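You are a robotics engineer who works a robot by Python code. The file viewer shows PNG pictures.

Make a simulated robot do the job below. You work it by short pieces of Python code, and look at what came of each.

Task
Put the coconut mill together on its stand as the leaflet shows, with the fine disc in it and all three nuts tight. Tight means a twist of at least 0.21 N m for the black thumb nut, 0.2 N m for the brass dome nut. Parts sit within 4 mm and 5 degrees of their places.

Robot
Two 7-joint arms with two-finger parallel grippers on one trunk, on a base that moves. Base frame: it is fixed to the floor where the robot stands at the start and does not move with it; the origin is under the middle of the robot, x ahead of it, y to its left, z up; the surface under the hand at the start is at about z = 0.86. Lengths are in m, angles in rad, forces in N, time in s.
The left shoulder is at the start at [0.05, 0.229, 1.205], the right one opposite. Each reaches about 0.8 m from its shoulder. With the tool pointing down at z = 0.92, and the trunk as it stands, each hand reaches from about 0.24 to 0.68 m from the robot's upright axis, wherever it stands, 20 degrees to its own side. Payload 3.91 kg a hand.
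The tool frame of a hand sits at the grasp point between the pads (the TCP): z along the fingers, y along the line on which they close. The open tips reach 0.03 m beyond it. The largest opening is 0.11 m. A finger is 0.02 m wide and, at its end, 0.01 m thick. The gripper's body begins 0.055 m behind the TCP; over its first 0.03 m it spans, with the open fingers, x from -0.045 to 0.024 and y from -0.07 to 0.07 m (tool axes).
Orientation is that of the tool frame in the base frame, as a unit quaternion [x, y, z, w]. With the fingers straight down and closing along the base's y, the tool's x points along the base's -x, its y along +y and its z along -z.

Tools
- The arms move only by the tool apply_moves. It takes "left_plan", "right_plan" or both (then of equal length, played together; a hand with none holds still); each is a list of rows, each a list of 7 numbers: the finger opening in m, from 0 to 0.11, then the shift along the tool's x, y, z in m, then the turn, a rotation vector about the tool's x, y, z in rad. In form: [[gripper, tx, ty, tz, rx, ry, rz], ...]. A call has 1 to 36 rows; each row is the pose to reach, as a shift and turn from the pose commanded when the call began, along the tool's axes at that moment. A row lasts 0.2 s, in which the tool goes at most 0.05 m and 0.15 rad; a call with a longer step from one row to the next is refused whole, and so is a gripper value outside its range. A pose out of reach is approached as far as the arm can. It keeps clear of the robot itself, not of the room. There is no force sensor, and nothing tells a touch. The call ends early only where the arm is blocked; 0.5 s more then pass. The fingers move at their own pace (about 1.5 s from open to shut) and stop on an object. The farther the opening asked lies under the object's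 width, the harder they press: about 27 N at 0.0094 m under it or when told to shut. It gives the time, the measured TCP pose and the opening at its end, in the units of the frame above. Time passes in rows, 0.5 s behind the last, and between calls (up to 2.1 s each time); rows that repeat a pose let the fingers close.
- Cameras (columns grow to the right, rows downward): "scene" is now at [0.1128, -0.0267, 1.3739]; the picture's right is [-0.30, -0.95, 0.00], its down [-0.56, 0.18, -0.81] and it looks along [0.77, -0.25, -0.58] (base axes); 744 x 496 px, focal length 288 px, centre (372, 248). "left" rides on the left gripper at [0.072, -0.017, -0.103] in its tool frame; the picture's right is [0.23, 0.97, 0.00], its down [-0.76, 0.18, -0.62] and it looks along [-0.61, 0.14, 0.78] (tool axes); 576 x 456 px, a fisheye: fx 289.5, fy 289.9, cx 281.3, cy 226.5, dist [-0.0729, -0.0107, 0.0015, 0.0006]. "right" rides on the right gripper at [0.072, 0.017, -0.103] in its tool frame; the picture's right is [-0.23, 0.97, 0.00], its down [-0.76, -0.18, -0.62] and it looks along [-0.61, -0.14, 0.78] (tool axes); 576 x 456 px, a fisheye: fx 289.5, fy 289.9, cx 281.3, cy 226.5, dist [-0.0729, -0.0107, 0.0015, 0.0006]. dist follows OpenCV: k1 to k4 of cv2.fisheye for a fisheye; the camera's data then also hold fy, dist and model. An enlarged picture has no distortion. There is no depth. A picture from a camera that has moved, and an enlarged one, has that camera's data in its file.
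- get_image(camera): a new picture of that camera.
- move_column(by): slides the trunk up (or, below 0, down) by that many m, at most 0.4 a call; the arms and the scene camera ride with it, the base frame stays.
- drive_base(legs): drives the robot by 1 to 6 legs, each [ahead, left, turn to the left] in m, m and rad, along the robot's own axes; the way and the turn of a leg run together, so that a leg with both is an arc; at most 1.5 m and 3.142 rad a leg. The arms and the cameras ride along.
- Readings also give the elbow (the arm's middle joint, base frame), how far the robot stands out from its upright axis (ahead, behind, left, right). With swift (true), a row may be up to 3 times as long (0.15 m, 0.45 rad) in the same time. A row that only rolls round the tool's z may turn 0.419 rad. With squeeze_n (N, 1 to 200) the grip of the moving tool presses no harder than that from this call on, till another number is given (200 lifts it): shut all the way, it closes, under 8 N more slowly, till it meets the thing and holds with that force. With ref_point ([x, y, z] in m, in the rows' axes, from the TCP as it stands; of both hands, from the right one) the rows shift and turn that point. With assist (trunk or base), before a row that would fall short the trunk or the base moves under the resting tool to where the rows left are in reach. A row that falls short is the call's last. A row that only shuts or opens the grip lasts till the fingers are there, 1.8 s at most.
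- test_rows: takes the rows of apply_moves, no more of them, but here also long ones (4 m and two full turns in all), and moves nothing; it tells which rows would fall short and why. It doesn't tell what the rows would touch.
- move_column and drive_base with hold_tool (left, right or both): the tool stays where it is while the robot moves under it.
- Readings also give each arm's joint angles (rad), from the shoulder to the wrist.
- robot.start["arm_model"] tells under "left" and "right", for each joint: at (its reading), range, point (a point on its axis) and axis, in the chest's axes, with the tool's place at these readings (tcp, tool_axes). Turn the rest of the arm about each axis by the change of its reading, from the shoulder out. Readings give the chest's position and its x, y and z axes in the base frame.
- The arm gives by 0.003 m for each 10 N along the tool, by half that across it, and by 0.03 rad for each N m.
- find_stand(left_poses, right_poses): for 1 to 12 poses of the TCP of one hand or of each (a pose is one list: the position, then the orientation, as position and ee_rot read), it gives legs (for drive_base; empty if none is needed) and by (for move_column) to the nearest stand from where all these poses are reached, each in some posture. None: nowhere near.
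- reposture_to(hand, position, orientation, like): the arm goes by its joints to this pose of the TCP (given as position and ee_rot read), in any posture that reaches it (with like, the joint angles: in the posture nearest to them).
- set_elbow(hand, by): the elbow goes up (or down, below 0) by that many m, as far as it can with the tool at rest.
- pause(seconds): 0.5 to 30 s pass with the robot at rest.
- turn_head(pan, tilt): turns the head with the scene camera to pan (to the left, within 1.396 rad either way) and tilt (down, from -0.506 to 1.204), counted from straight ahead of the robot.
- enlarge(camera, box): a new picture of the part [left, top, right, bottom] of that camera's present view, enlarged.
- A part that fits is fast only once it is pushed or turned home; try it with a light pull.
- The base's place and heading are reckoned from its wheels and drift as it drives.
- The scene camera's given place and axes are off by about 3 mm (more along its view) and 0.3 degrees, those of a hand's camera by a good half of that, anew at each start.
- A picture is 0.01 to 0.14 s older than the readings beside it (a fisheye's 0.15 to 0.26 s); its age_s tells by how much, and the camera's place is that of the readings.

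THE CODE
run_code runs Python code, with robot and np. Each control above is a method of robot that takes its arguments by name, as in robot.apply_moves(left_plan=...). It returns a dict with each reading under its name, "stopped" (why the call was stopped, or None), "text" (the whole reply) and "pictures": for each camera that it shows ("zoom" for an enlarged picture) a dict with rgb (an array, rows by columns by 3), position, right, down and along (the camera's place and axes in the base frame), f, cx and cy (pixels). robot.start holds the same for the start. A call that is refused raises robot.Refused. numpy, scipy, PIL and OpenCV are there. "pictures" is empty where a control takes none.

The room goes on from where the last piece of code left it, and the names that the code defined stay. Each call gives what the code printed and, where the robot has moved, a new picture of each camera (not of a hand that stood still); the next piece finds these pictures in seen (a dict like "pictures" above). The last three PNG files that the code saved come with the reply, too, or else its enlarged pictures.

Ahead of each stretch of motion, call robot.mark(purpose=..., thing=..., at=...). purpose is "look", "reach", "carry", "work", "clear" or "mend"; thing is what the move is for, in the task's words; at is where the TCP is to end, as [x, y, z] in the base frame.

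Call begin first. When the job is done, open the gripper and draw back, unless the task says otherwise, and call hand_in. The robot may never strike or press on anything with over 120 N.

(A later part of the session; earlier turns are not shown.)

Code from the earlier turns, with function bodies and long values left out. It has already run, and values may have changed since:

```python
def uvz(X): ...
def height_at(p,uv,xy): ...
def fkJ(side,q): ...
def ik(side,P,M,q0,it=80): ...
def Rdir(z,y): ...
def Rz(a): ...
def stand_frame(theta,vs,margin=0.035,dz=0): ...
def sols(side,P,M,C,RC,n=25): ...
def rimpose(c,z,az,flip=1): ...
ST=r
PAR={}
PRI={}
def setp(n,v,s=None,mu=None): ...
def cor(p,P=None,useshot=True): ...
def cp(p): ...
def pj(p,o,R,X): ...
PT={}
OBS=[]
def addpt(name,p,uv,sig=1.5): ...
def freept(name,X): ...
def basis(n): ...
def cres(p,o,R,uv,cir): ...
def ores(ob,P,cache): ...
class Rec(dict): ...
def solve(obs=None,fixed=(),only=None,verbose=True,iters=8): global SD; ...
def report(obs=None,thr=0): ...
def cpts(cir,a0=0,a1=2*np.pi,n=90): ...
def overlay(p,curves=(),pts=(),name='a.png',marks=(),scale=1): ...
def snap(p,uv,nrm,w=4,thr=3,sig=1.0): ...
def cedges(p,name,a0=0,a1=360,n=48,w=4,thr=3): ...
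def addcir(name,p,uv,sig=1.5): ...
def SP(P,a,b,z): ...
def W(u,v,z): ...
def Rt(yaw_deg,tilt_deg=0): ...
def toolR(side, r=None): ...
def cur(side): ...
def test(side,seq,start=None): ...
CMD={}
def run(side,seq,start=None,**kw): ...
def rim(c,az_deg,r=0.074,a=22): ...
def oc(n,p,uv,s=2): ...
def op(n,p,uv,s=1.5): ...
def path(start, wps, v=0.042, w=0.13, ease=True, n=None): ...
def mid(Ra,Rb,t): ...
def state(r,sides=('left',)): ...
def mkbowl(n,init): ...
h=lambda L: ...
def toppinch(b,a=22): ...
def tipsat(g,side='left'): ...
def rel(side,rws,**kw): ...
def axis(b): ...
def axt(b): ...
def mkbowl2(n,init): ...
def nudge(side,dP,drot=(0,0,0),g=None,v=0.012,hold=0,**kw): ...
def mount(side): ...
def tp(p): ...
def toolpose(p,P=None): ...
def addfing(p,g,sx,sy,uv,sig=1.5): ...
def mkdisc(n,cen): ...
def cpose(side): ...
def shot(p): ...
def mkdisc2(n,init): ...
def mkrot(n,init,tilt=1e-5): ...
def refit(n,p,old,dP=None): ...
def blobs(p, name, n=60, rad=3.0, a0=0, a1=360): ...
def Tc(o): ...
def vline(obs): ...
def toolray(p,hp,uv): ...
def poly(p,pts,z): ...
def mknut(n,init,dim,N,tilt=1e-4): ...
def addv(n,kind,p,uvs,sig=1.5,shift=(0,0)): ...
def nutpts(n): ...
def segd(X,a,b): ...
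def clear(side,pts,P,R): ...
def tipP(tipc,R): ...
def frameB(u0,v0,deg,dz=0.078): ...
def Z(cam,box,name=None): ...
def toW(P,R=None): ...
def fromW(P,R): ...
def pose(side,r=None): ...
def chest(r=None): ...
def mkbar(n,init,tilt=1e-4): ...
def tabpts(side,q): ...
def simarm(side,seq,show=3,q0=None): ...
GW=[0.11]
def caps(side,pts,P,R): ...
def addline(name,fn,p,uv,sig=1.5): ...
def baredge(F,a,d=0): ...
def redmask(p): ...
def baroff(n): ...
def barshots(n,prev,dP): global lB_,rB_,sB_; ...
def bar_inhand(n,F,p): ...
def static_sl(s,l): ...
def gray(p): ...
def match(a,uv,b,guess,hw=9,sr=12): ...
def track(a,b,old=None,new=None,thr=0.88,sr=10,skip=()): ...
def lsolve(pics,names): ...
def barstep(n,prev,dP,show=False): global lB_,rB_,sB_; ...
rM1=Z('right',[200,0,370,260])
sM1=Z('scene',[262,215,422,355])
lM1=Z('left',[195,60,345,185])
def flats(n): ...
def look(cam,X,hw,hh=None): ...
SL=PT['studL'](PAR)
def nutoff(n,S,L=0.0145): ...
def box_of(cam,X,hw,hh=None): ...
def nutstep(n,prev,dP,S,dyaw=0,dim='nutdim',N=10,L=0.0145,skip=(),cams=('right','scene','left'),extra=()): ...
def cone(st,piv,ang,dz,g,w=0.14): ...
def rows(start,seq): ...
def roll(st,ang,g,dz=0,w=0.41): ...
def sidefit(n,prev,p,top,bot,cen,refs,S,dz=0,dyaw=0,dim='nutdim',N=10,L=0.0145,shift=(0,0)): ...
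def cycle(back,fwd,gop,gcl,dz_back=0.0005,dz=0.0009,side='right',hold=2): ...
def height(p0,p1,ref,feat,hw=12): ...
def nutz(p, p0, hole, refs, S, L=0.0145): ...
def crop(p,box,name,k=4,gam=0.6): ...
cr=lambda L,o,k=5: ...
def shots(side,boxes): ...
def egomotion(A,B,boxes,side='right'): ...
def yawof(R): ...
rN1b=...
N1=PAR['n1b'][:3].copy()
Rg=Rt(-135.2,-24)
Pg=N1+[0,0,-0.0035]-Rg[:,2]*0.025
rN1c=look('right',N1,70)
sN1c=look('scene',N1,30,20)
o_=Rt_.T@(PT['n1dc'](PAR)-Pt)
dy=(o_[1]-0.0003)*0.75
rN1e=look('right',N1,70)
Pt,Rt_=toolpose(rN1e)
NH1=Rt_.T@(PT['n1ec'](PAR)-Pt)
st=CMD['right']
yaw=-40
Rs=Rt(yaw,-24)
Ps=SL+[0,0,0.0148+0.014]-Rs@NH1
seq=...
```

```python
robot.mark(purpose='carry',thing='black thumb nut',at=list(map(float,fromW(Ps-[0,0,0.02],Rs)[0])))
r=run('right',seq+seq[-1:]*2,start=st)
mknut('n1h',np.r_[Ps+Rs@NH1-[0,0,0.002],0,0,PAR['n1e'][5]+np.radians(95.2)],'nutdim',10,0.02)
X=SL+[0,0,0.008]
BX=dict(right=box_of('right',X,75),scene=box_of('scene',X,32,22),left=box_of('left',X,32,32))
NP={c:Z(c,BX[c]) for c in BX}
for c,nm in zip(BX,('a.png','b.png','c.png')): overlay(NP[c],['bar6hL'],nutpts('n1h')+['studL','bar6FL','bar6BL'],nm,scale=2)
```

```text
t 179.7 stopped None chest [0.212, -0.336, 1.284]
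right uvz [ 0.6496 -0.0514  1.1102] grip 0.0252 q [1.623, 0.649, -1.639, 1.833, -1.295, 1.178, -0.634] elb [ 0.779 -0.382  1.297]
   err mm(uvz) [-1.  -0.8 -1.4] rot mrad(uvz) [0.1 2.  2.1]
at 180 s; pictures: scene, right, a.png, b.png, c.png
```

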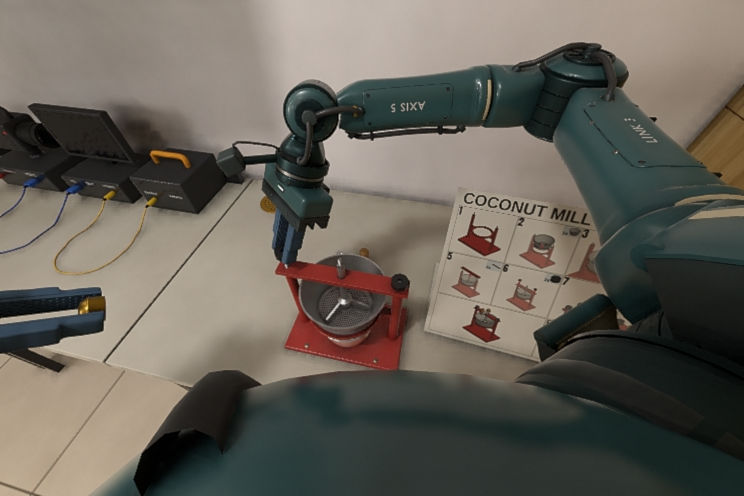

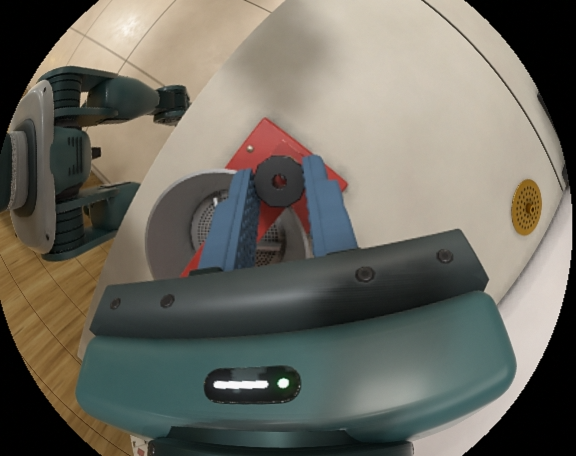

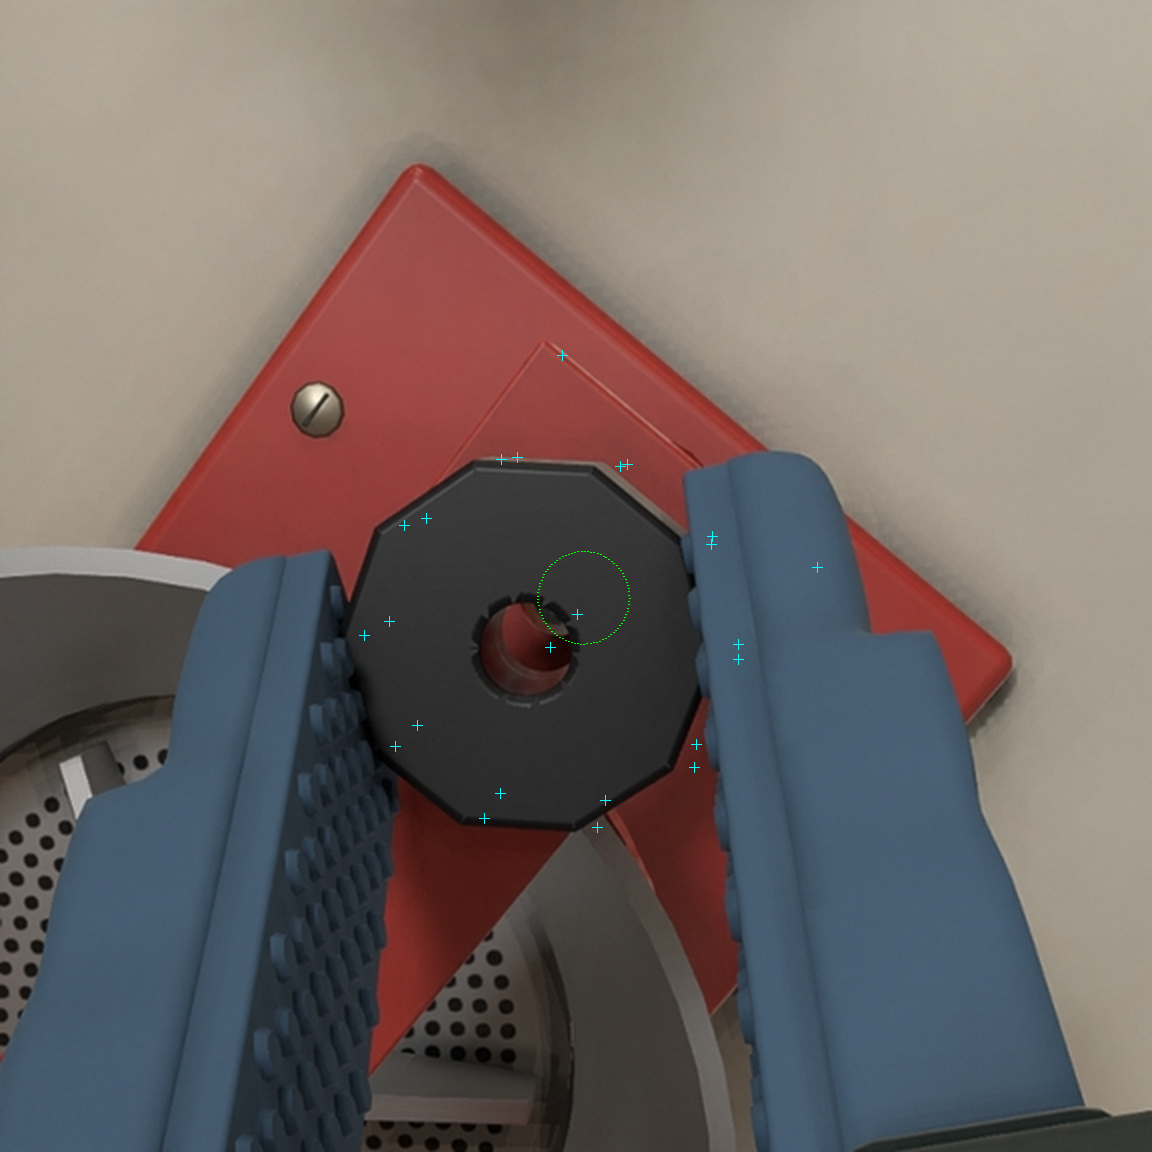

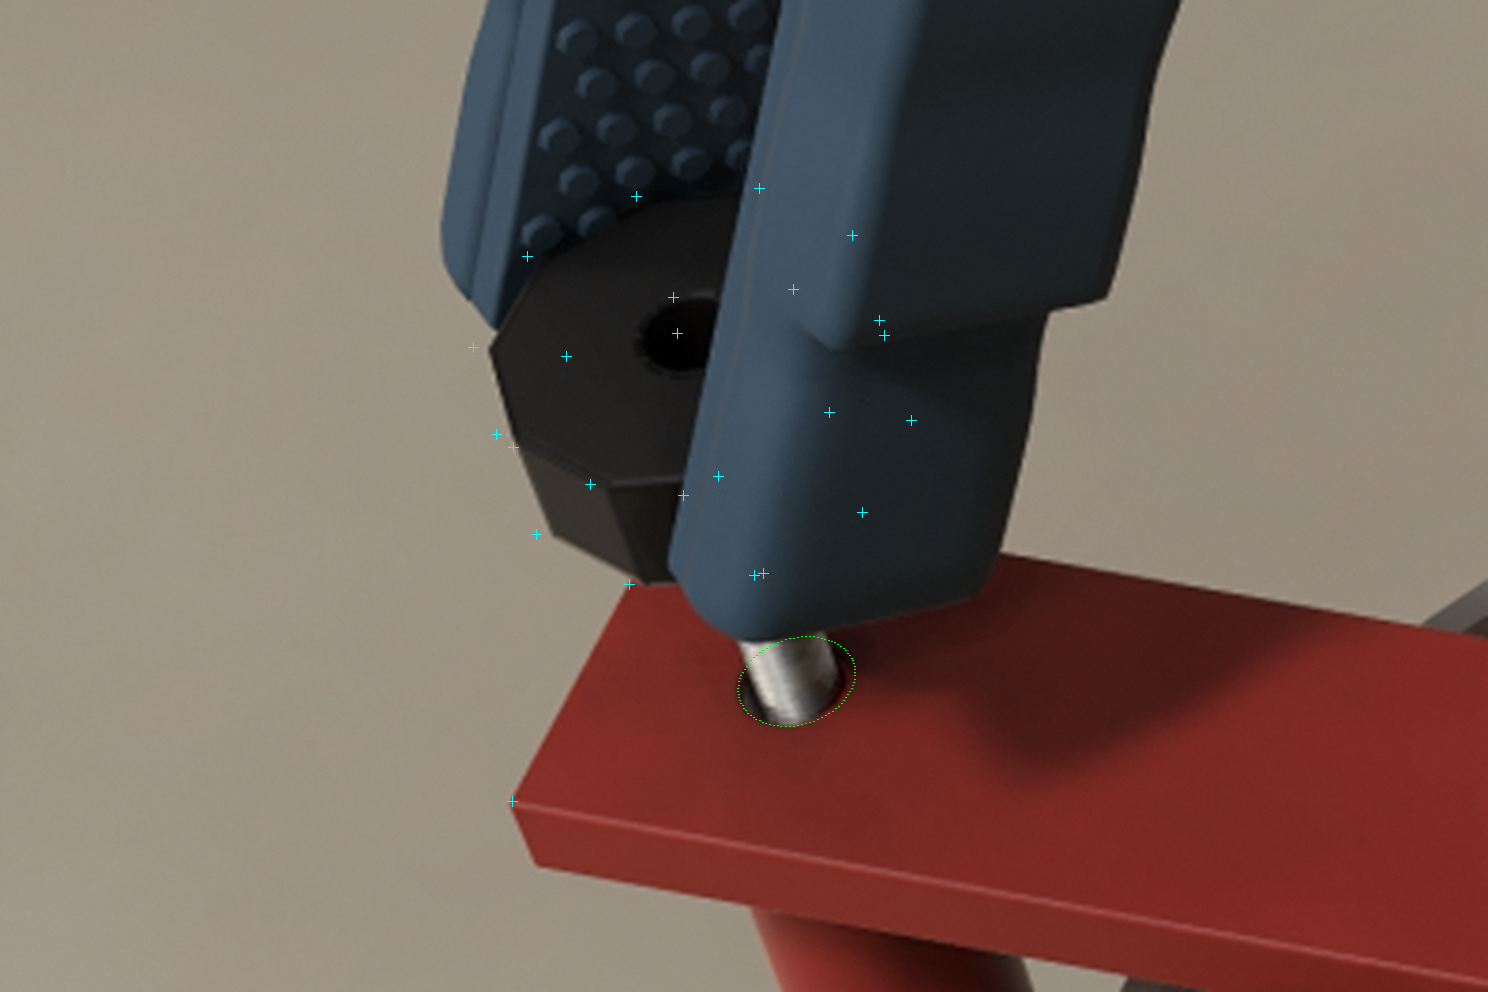

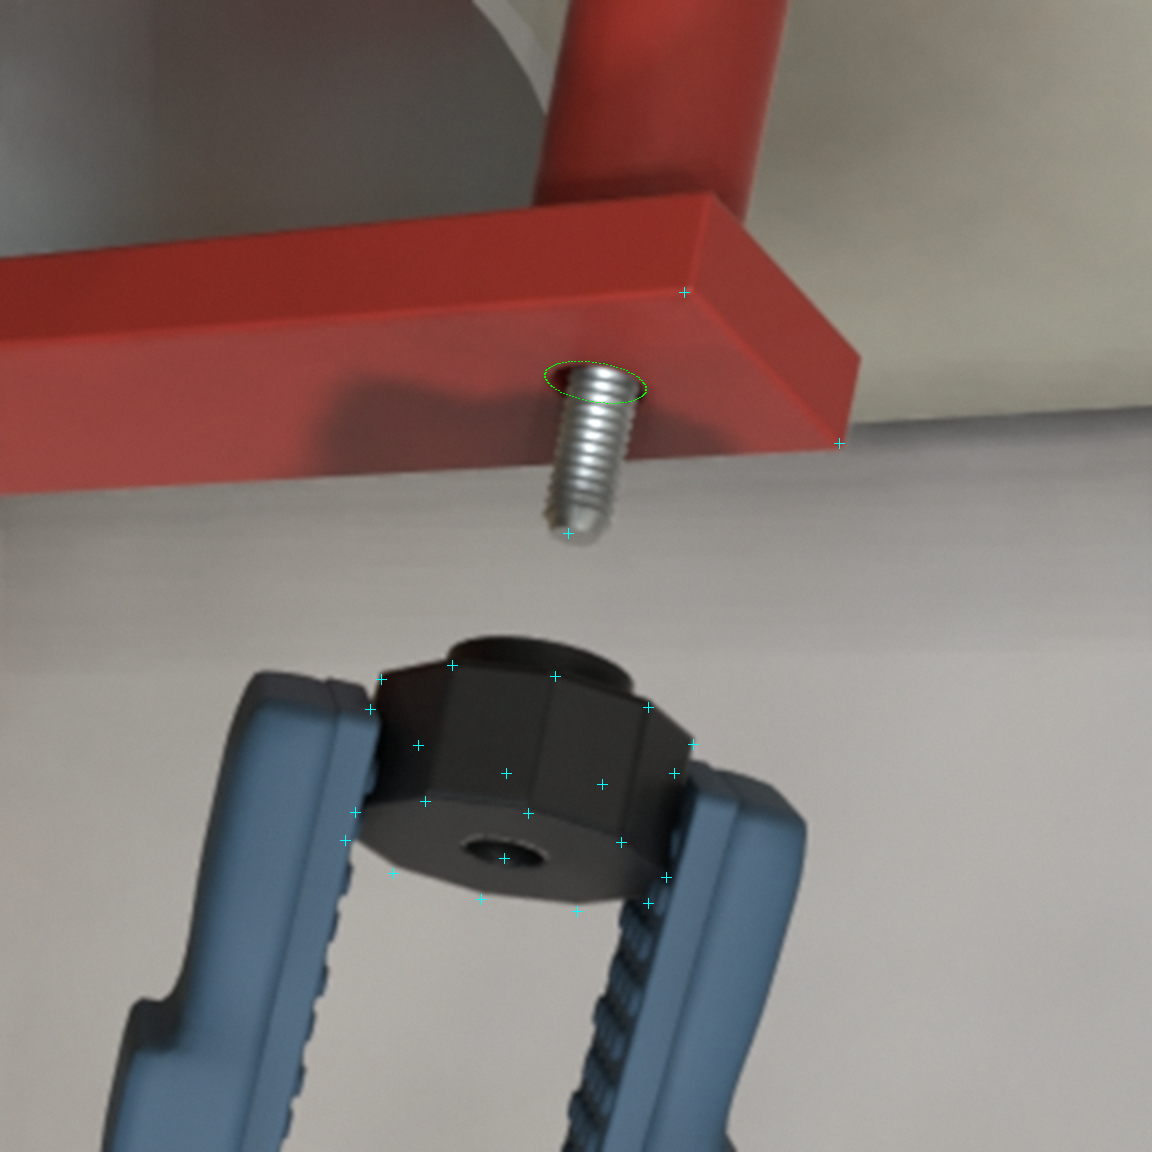

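```python
rH,sH,lH=NP['right'],NP['scene'],NP['left']
addv('n1h','t',rH,h([(476,460),(595,465),(672,769),(575,830),(461,823),(378,528)]),shift=(-12,1));addpt('n1hc',rH,h((526,650)));addpt('bar6FL',rH,h((545,345)));addpt('scFL',rH,h((317,409)),3)
addv('n1h','t',sH,h([(490,349),(513,437),(609,487),(545,258),(655,197)]),2,shift=(9,1));addv('n1h','b',sH,h([(553,534),(647,584)]),2,shift=(9,0))
addpt('bar6FL',sH,h((511,801)),2);addpt('bar6FLb',sH,h((537,865)),2);addpt('bar6BL',sH,h((628,585)),2)
addv('n1h','t',lH,h([(428,797),(531,807),(623,838),(578,903),(484,892)]),2,shift=(1,-2));addv('n1h','b',lH,h([(382,673),(454,659),(557,670),(650,702),(692,739)]),2,shift=(1,-3))
addpt('n1hc',lH,h((505,853)));addpt('studL',lH,h((575,538)));addpt('bar6FL',lH,h((692,288)));addpt('bar6FLb',lH,h((711,193)));addpt('bar6BL',lH,h((844,448)));addpt('bar6BLb',lH,h((861,357)))
pics=(rH,sH,lH,rM1,sM1,lM1)
lsolve(pics,['n1h','bar6']);report([o for o in OBS if any(o[2] is q for q in pics)],1.8)
d=nutoff('n1h',SL,0.0148);print(PAR['bar6']);baroff('bar6')
for p,nm in((rH,'a.png'),(sH,'b.png'),(lH,'c.png')): overlay(p,['bar6hL'],nutpts('n1h')+['studL','bar6FL','bar6BL',PT['n1hc'](PAR)*[1,1,0]+[0,0,SL[2]]],nm,scale=1)
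```

```text
p bar6BL scene 3249 n 2 rms px 37.56 [ 27.  -45.8]
n1h bottom-stud mm [ 0.32 -0.83 11.29] tilt mrad uv [ 1. -3.] sd [0.3 0.3 0.3 8.  8.8 5.1]
[ 0.5889 -0.2867  1.052   0.0064  0.0013 -0.2483]
L [ -0.7   0.1 -12.2]
C [ -1.   -0.  -42.2]
R [ -0.7   0.  -11.7]
at 180 s; pictures: a.png, b.png, c.png
```

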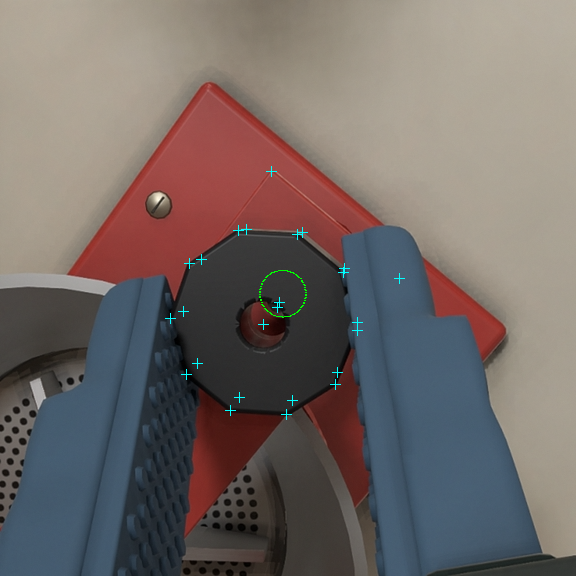

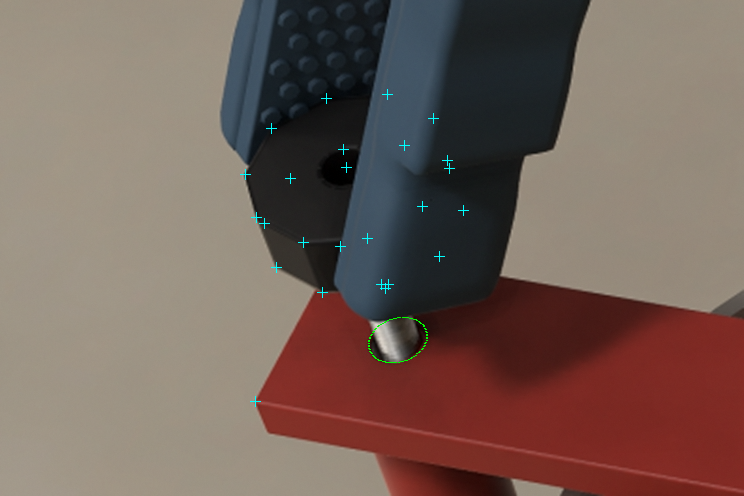

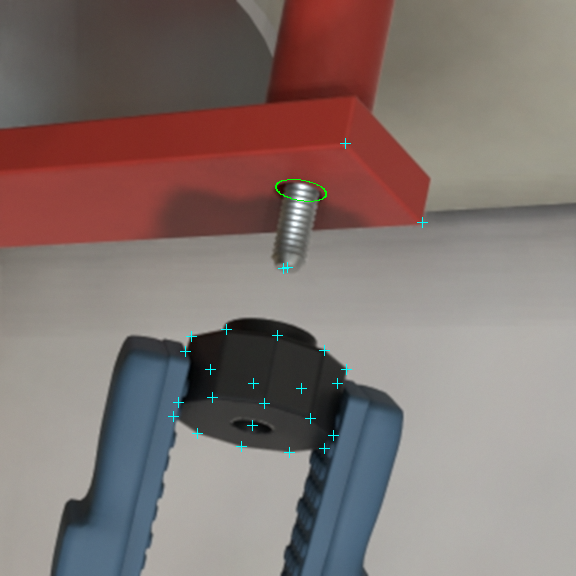

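```python
OBS[:]=[o for o in OBS if not(o[2] is sH and o[1]=='bar6BL')]
dP=W(-0.0003,0.0003,-0.0135)
r=nudge('right',dP,v=0.005,hold=2)
d=nutstep('n1i','n1h',dP+W(0,0.0004,0),SL,L=0.0148,skip=('studL',))
```

```text
t 181.2 stopped None chest [0.2115, -0.3363, 1.2805]
right uvz [ 0.6511 -0.0499  1.0964] grip 0.0252 q [1.616, 0.644, -1.663, 1.829, -1.306, 1.15, -0.637] elb [ 0.779 -0.38   1.292]
   err mm(uvz) [ 0.7  0.4 -1.8] rot mrad(uvz) [0.2 1.  0.1]
tracked [7, 9, 15]
p n1it5 right 994 n 2 rms px 1.96 [-0.2 -2.8]
p scFL right 994 n 2 rms px 1.87 [0.7 2.6]
p n1it1 scene 3249 n 2 rms px 2.09 [-0.2 -3. ]
p n1ib1 scene 3249 n 2 rms px 2.53 [1.5 3.2]
n1i bottom-stud mm [-0.18  0.34 -1.9 ] tilt mrad uv [ 2. -5.] sd [0.2 0.1 0.2 8.2 8.9 5.5]
at 181 s; pictures: scene, right, a.png, b.png, c.png
```

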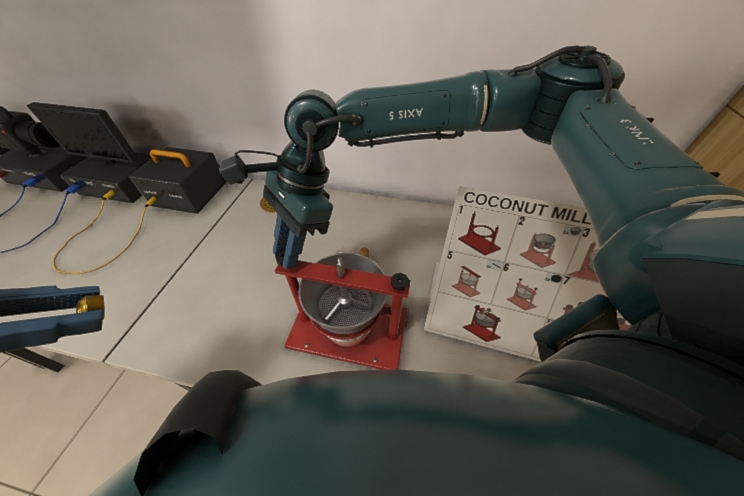

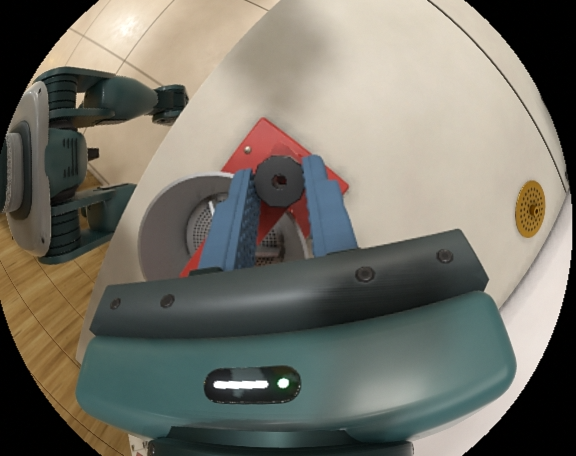

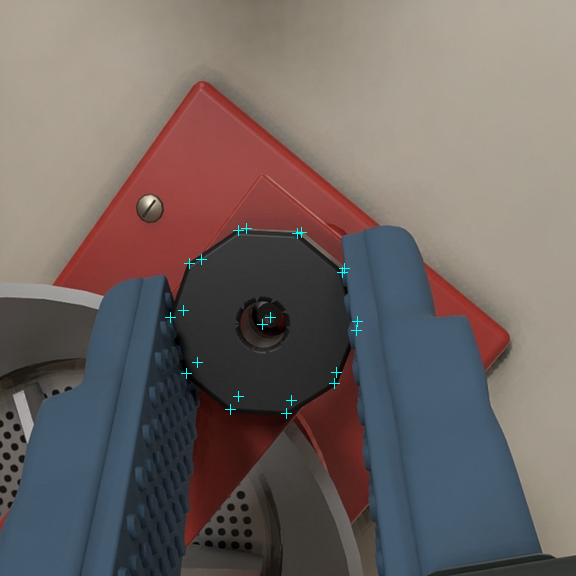

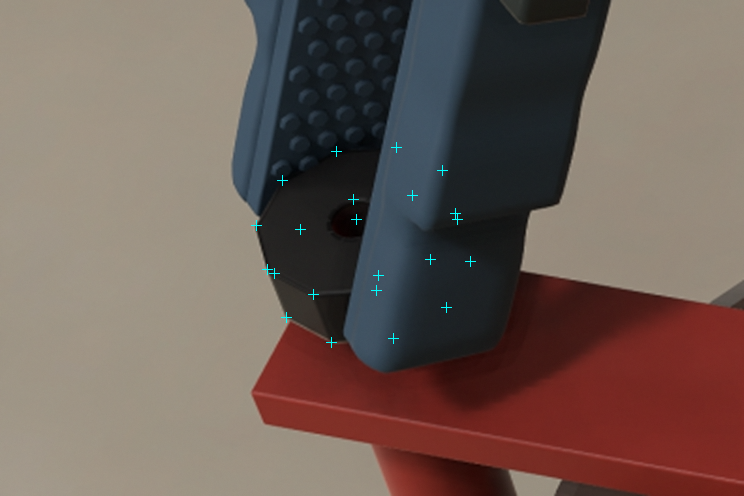

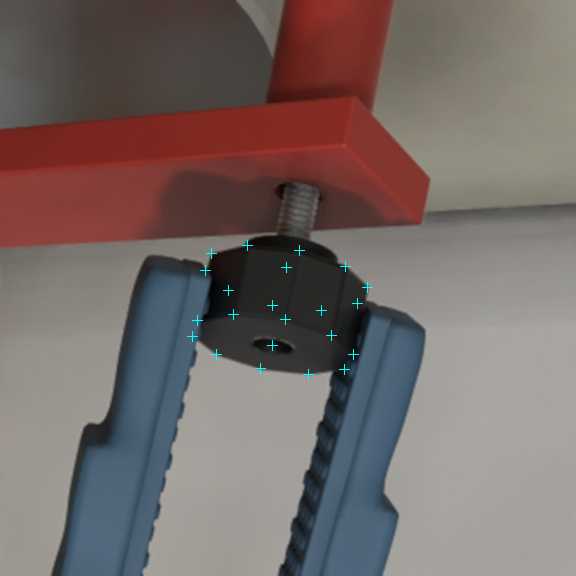

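```python
dP=W(0.0001,-0.0002,-0.0052)
r=nudge('right',dP,v=0.002,hold=1)
d=nutstep('n1j','n1i',dP,SL,L=0.0148,skip=('studL',));print(flats('n1j'))
q=np.array(ST['right_joint angles']);C,RC=chest();Pv=np.r_[SL[:2],SL[2]+0.0076+0.0205+0.0015]
for y in(-40,30,68,86,104,122,-100,-200,-220,-240):
    q,e,_=ik('right',RC.T@(Pv-C),RC.T@Rt(y,0),q if y not in(-100,) else np.array(ST['right_joint angles']));print(y,q.round(2),round(e,4))
```

```text
t 182.5 stopped None chest [0.2113, -0.3362, 1.2805]
right uvz [ 0.6507 -0.0504  1.0902] grip 0.0253 q [1.606, 0.644, -1.669, 1.827, -1.314, 1.143, -0.641] elb [ 0.782 -0.38   1.288]
   err mm(uvz) [ 0.3  0.1 -2.7] rot mrad(uvz) [-0.9  1.6  1.2]
tracked [7, 7, 15]
p n1jt1 scene 3249 n 2 rms px 2.26 [ 0.2 -3.2]
p bar6FL scene 3249 n 2 rms px 4.34 [1.3 6. ]
p bar6FLb scene 3249 n 2 rms px 2.40 [0.7 3.3]
p n1jt7 left 2020 n 2 rms px 2.40 [3.3 0.8]
p n1jt6 left 2020 n 2 rms px 1.90 [2.3 1.4]
n1j bottom-stud mm [-0.27  0.16 -6.51] tilt mrad uv [ 2. -4.] sd [0.2 0.2 0.2 8.7 9.3 5.9]
[ 17.  53.  89. 125. 161.]
-40 [ 1.77  0.38 -1.79  1.77 -1.42  1.39 -0.41] 0.0
30 [ 1.72  0.39 -1.74  1.76 -1.45  1.43 -1.63] 0.0
68 [ 1.71  0.39 -1.72  1.76 -1.47  1.45 -2.29] 0.0
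86 [ 1.7   0.39 -1.71  1.76 -1.47  1.46 -2.6 ] 0.0
104 [ 1.69  0.39 -1.7   1.76 -1.48  1.47 -2.91] 0.0
122 [ 1.43  0.5  -1.39  1.86 -1.7   1.7  -2.98] 0.0908
-100 [ 1.8   0.37 -1.84  1.77 -1.39  1.36  0.63] 0.0
-200 [ 1.89  0.35 -1.94  1.76 -1.31  1.27  2.36] 0.0001
-220 [ 1.91  0.34 -1.97  1.76 -1.29  1.25  2.7 ] 0.0
-240 [ 2.08  0.25 -2.18  1.77 -1.11  1.07  2.97] 0.0001
at 183 s; pictures: scene, right, a.png, b.png, c.png
```

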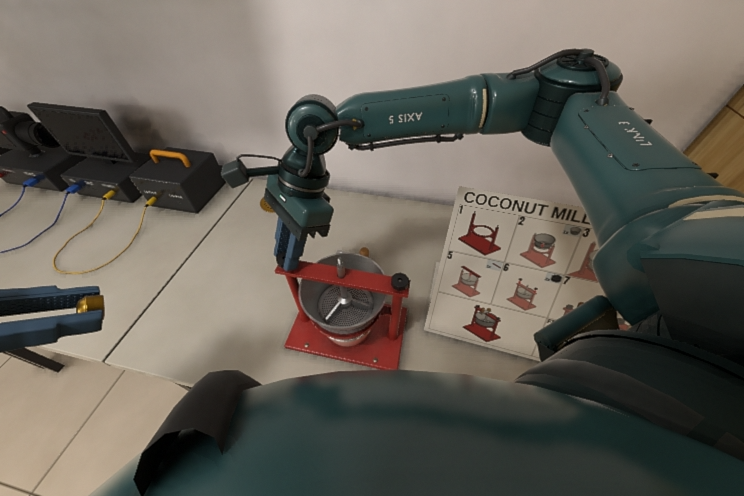

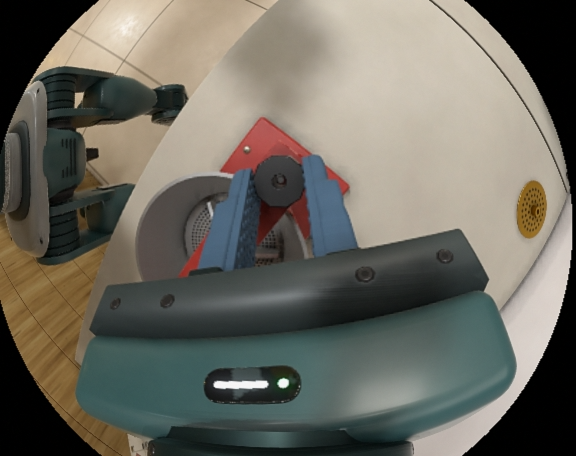

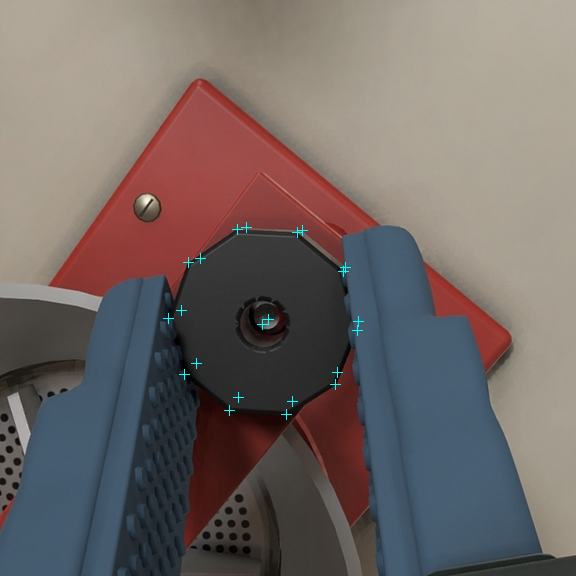

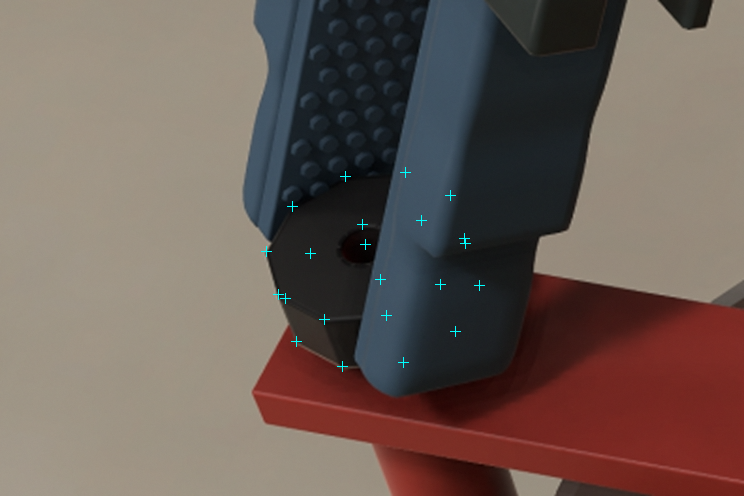

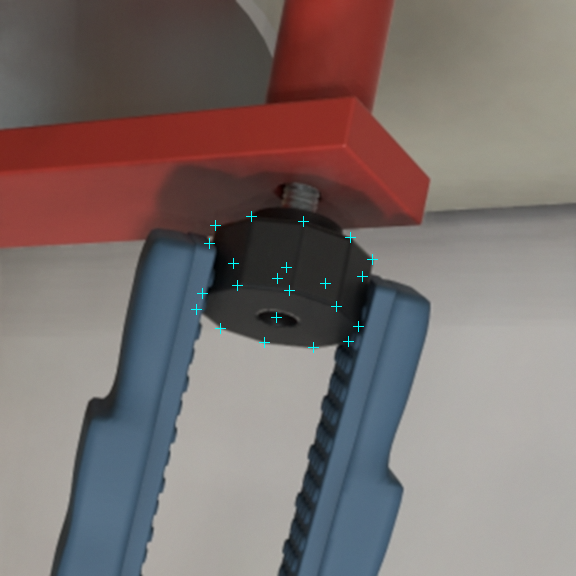

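```python
st=CMD['right'];print('cmd nut axis off stud',uvz(st[0]+st[1]@NH1-SL))
Pv=np.r_[SL[:2],SL[2]+0.0076+0.0205+0.0015]+W(-0.0004,0.0005,0)
s1=[(st[0],st[1],0.037)]+path((st[0],st[1],0.037),[(Pv,Rt(-15,0),0.037)],w=0.14,ease=False)
s2=roll(s1[-1],np.radians(-118),0.037,w=0.36)
t=test('right',s1+s2,start=st)
if 'every row' in t['text']:
    robot.mark(purpose='work',thing='black thumb nut',at=list(map(float,fromW(*s2[-1][:2])[0])))
    r=run('right',s1+s2+s2[-1:]*2,start=st)
    new={c:Z(c,BX[c]) for c in BX}
    for c,nm in zip(BX,('a.png','b.png','c.png')): overlay(new[c],[],nutpts('n1j')+['bar6FL','bar6BL'],nm,scale=1 if c=='scene' else 2)
```

```text
cmd nut axis off stud [-0.0002  0.0001  0.0101]
13 rows: every row is in reach
t 185.9 stopped None chest [0.2112, -0.3353, 1.2846]
right uvz [ 0.6411 -0.044   1.0917] grip 0.0371 q [1.686, 0.394, -1.714, 1.765, -1.485, 1.456, -2.894] elb [ 0.761 -0.308  1.316]
   err mm(uvz) [-0.3 -1.3 -1.8] rot mrad(uvz) [-1.3 -1.5 -1.4]
at 186 s; pictures: scene, right, a.png, b.png, c.png
```

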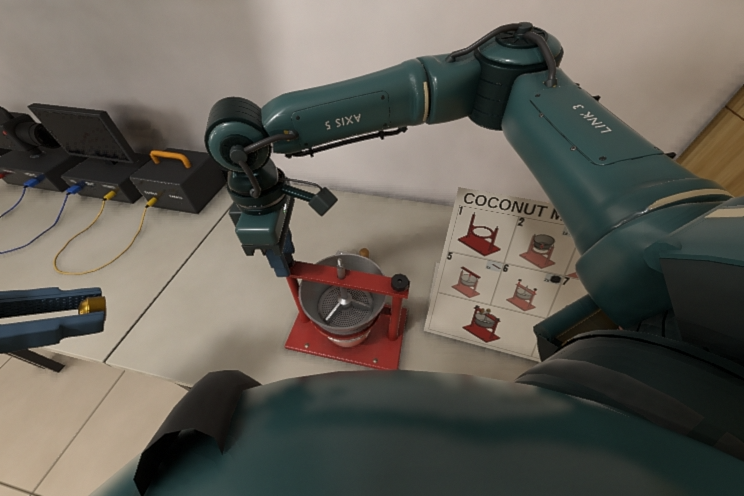

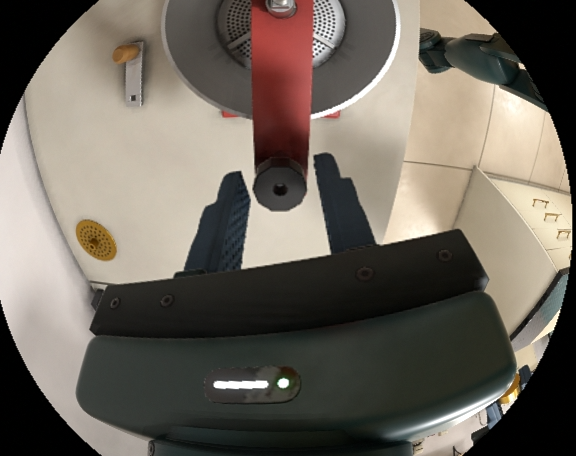

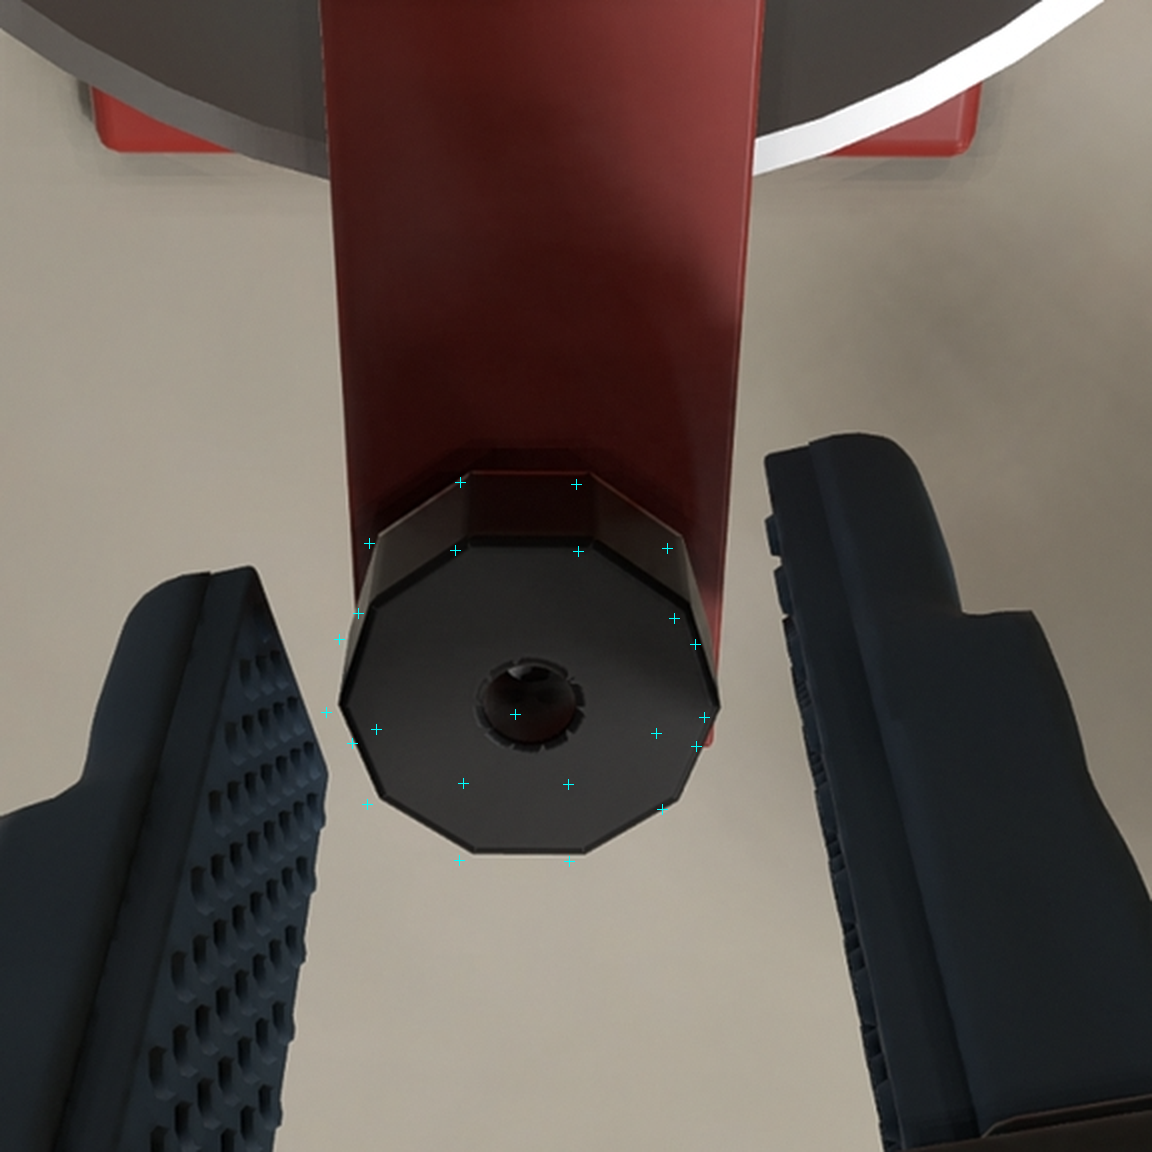

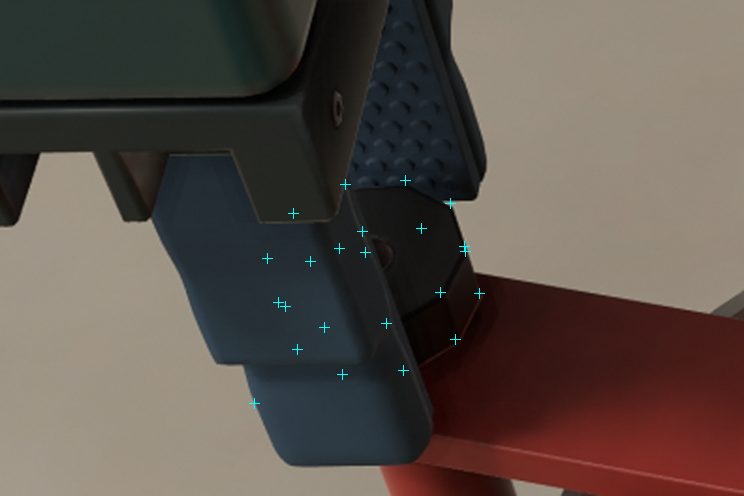

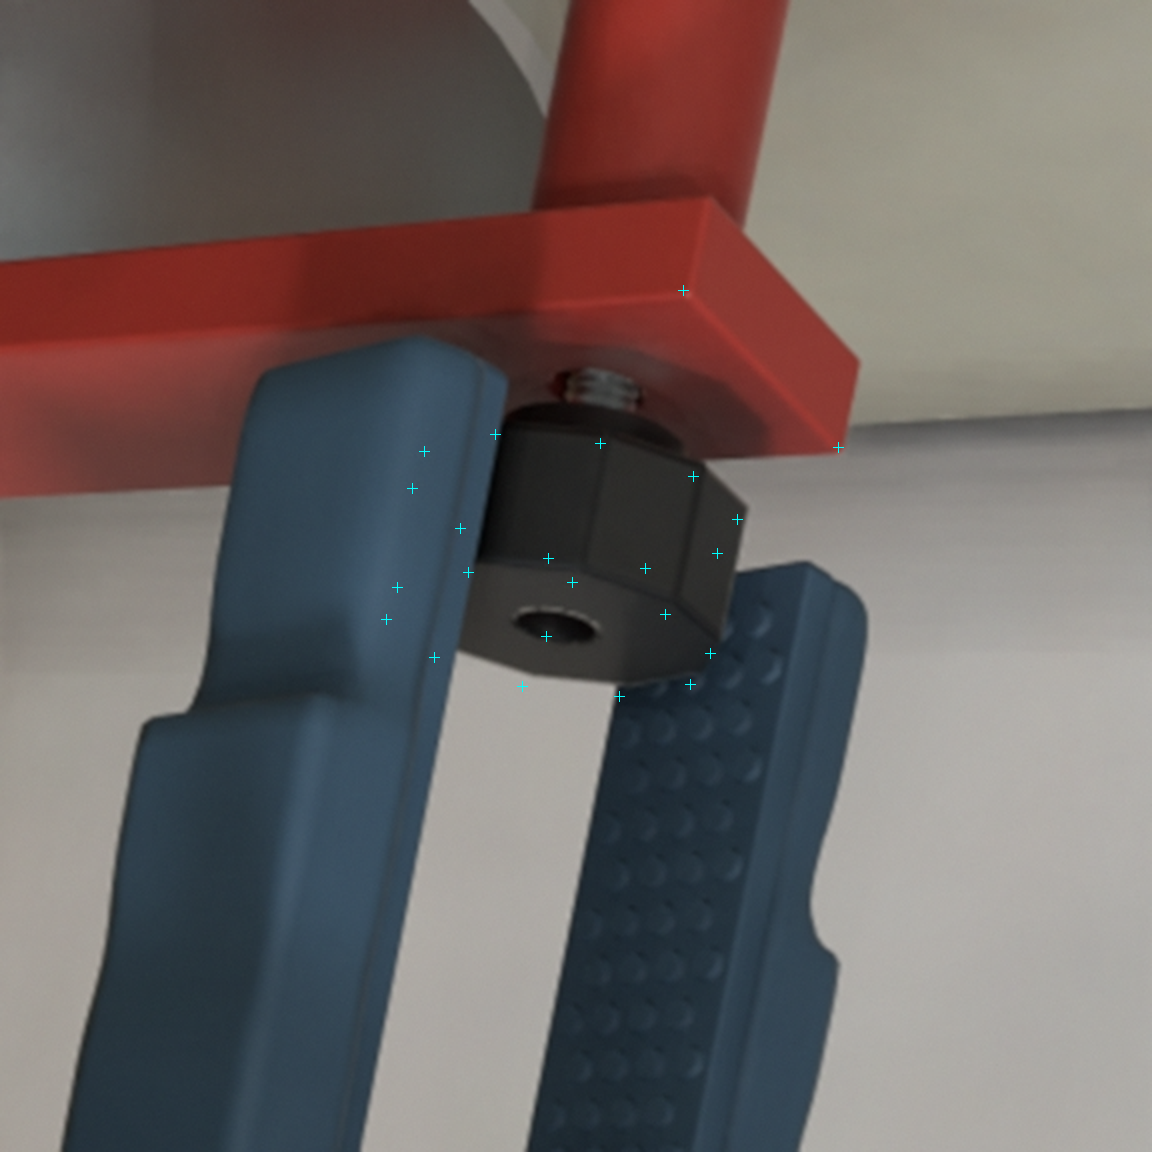

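```python
rK,L1=new['right'],new['left']
mknut('n1k',PAR['n1j']+[0,0,-0.001,0,0,0],'nutdim',10,0.01)
addv('n1k','t',rK,h([(468,538),(594,539),(690,607),(720,707),(679,800),(586,853),(473,853),(380,798),(339,705),(371,604)]),shift=(7,-5));addv('n1k','b',rK,h([(472,471),(590,472),(682,537),(380,535)]),shift=(7,-5));addpt('n1kc',rK,h((530,705)))
addv('n1k','t',L1,h([(584,567),(677,600),(720,640),(626,684),(531,674)]),2,shift=(5,-7));addv('n1k','b',L1,h([(610,429),(704,463),(748,507)]),2,shift=(5,-7));addpt('n1kc',L1,h((556,625)))
RF1=dict(bar6FL=h((690,293)),bar6FLb=h((710,197)),bar6BL=h((843,452)));HO1=h((556,625))
for k,uv in RF1.items(): addpt(k,L1,uv)
lsolve((rK,L1),['n1k']);report([o for o in OBS if any(o[2] is q for q in(rK,L1))],1.8);d=nutoff('n1k',SL,0.0145);print(flats('n1k'),nutz(L1,L1,HO1,RF1,SL))
Pt,Rt_=toolpose(rK);o_=Rt_.T@(PT['n1kc'](PAR)-Pt);print('nut top in tool',o_,uvz(Rt_@o_))
st=CMD['right'];cor_=Rt_@np.r_[o_[0],o_[1]-0.0003,0]*0.6;cor_[2]=0;print(uvz(cor_))
Pa=st[0]+cor_+[0,0,-(o_[2]-0.0212)];Pb=Pa+[0,0,-0.0012]
s1=[(Pa,st[1],0.037),(Pa,st[1],0.020),(Pb,st[1],0.020)];s2=roll(s1[-1],np.radians(328),0.020,0.0009,w=0.38)
t=test('right',s1+s2,start=st)
if 'every row' in t['text']:
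    robot.mark(purpose='work',thing='black thumb nut',at=list(map(float,fromW(Pb,st[1])[0])))
    r=run('right',s1+s2+s2[-1:]*2,start=st)
    new={c:Z(c,BX[c]) for c in BX};print(nutz(new['left'],L1,HO1,RF1,SL))
    for c,nm in zip(BX,('a.png','b.png','c.png')): overlay(new[c],[],[],nm)
```

```text
n1k bottom-stud mm [-0.91  0.57 -7.18] tilt mrad uv [-2. -5.] sd [0.6 0.6 0.3 6.5 6.7 5.1]
[ 17.3  53.3  89.3 125.3 161.3] (np.float64(-7.5), np.float64(0.2), 1.0)
nut top in tool [-0.0005 -0.0003  0.0197] [ 0.0002  0.0005 -0.0197]
[0.0003 0.0004 0.    ]
19 rows: every row is in reach
t 190.4 stopped None chest [0.2108, -0.3353, 1.2847]
right uvz [ 0.6416 -0.0434  1.0918] grip 0.0252 q [1.916, 0.332, -1.991, 1.765, -1.29, 1.223, 2.786] elb [ 0.744 -0.298  1.375]
   err mm(uvz) [-0.1 -1.  -1.1] rot mrad(uvz) [ 2.4  0.9 -0.2]
(np.float64(-8.3), np.float64(0.9), 0.99)
at 190 s; pictures: scene, right, a.png, b.png, c.png
```

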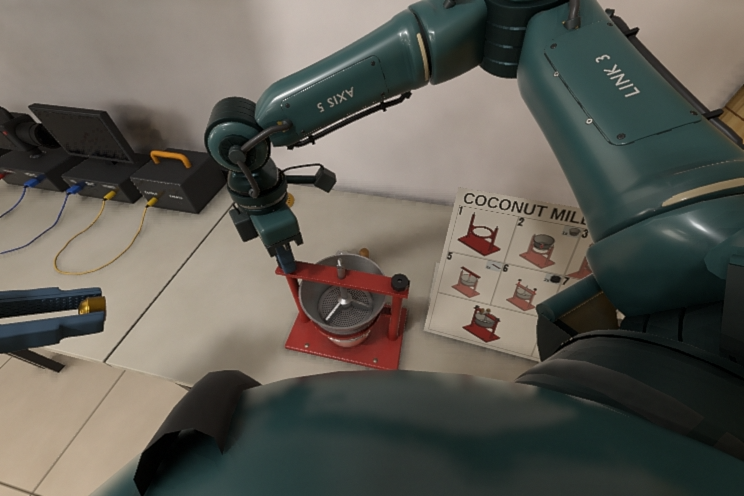

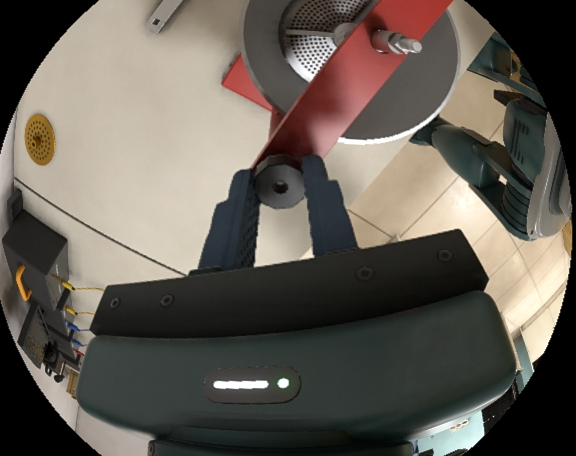

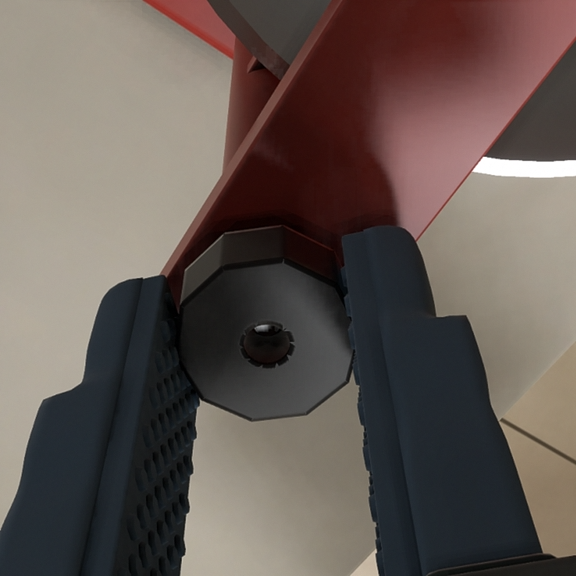

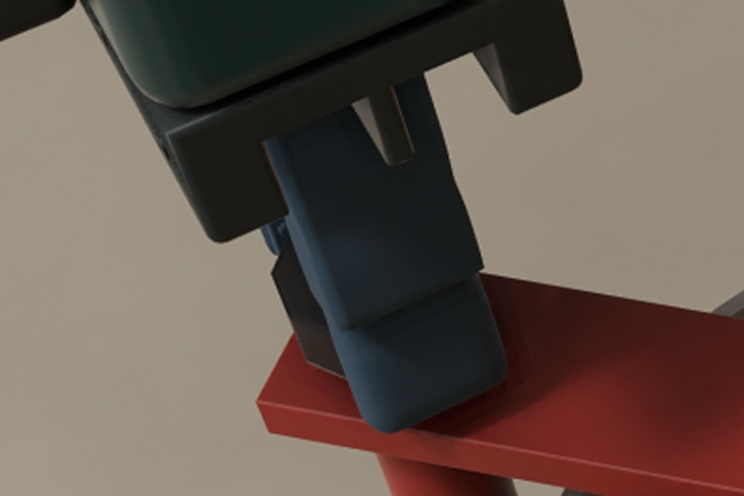

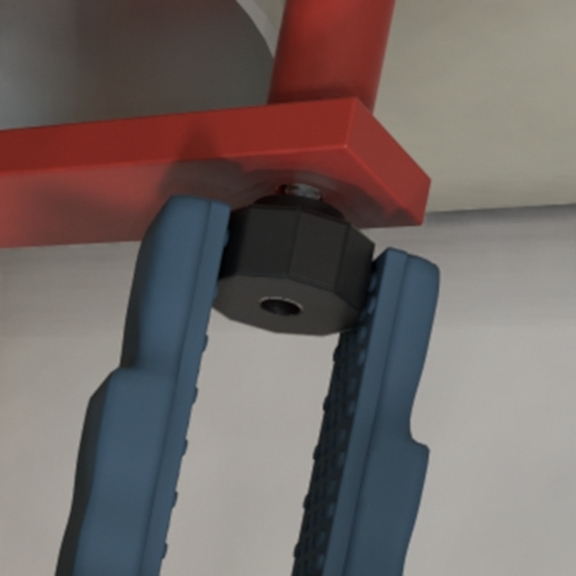

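```python
zp=-8.3
for k in range(3):
    r=cycle(328 if k==0 else 324,324,0.037,0.020,dz_back=0.0002)
    new={c:Z(c,BX[c]) for c in BX};z_=nutz(new['left'],L1,HO1,RF1,SL);print(z_)
    if r['stopped'] or z_[0]>zp-0.55: break
    zp=z_[0]
for c,nm in zip(BX,('a.png','b.png','c.png')): overlay(new[c],[],[],nm)
```

```text
t 198.8 stopped None chest [0.2115, -0.3362, 1.2812]
right uvz [ 0.6419 -0.0439  1.0899] grip 0.0269 q [1.908, 0.333, -1.977, 1.763, -1.297, 1.237, 2.721] elb [ 0.744 -0.299  1.371]
   err mm(uvz) [ 0.2 -1.5 -2.3] rot mrad(uvz) [-1.4  1.6 -3.7]
(np.float64(-9.2), np.float64(0.2), 0.98)
t 207.2 stopped None chest [0.2117, -0.3357, 1.2831]
right uvz [ 0.6424 -0.0444  1.0901] grip 0.0275 q [1.895, 0.34, -1.972, 1.766, -1.312, 1.239, 2.723] elb [ 0.743 -0.301  1.372]
   err mm(uvz) [ 0.7 -2.  -1.5] rot mrad(uvz) [ 1.2  1.8 -1.1]
(np.float64(-10.1), np.float64(1.7), 0.98)
t 215.4 stopped None chest [0.2107, -0.3356, 1.2815]
right uvz [ 0.6424 -0.0441  1.0879] grip 0.0266 q [1.894, 0.34, -1.967, 1.765, -1.311, 1.244, 2.724] elb [ 0.746 -0.3    1.366]
   err mm(uvz) [ 0.7 -1.7 -2.9] rot mrad(uvz) [ 0.8  0.5 -2.5]
(np.float64(-10.9), np.float64(0.2), 0.98)
at 215 s; pictures: scene, right, a.png, b.png, c.png
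```

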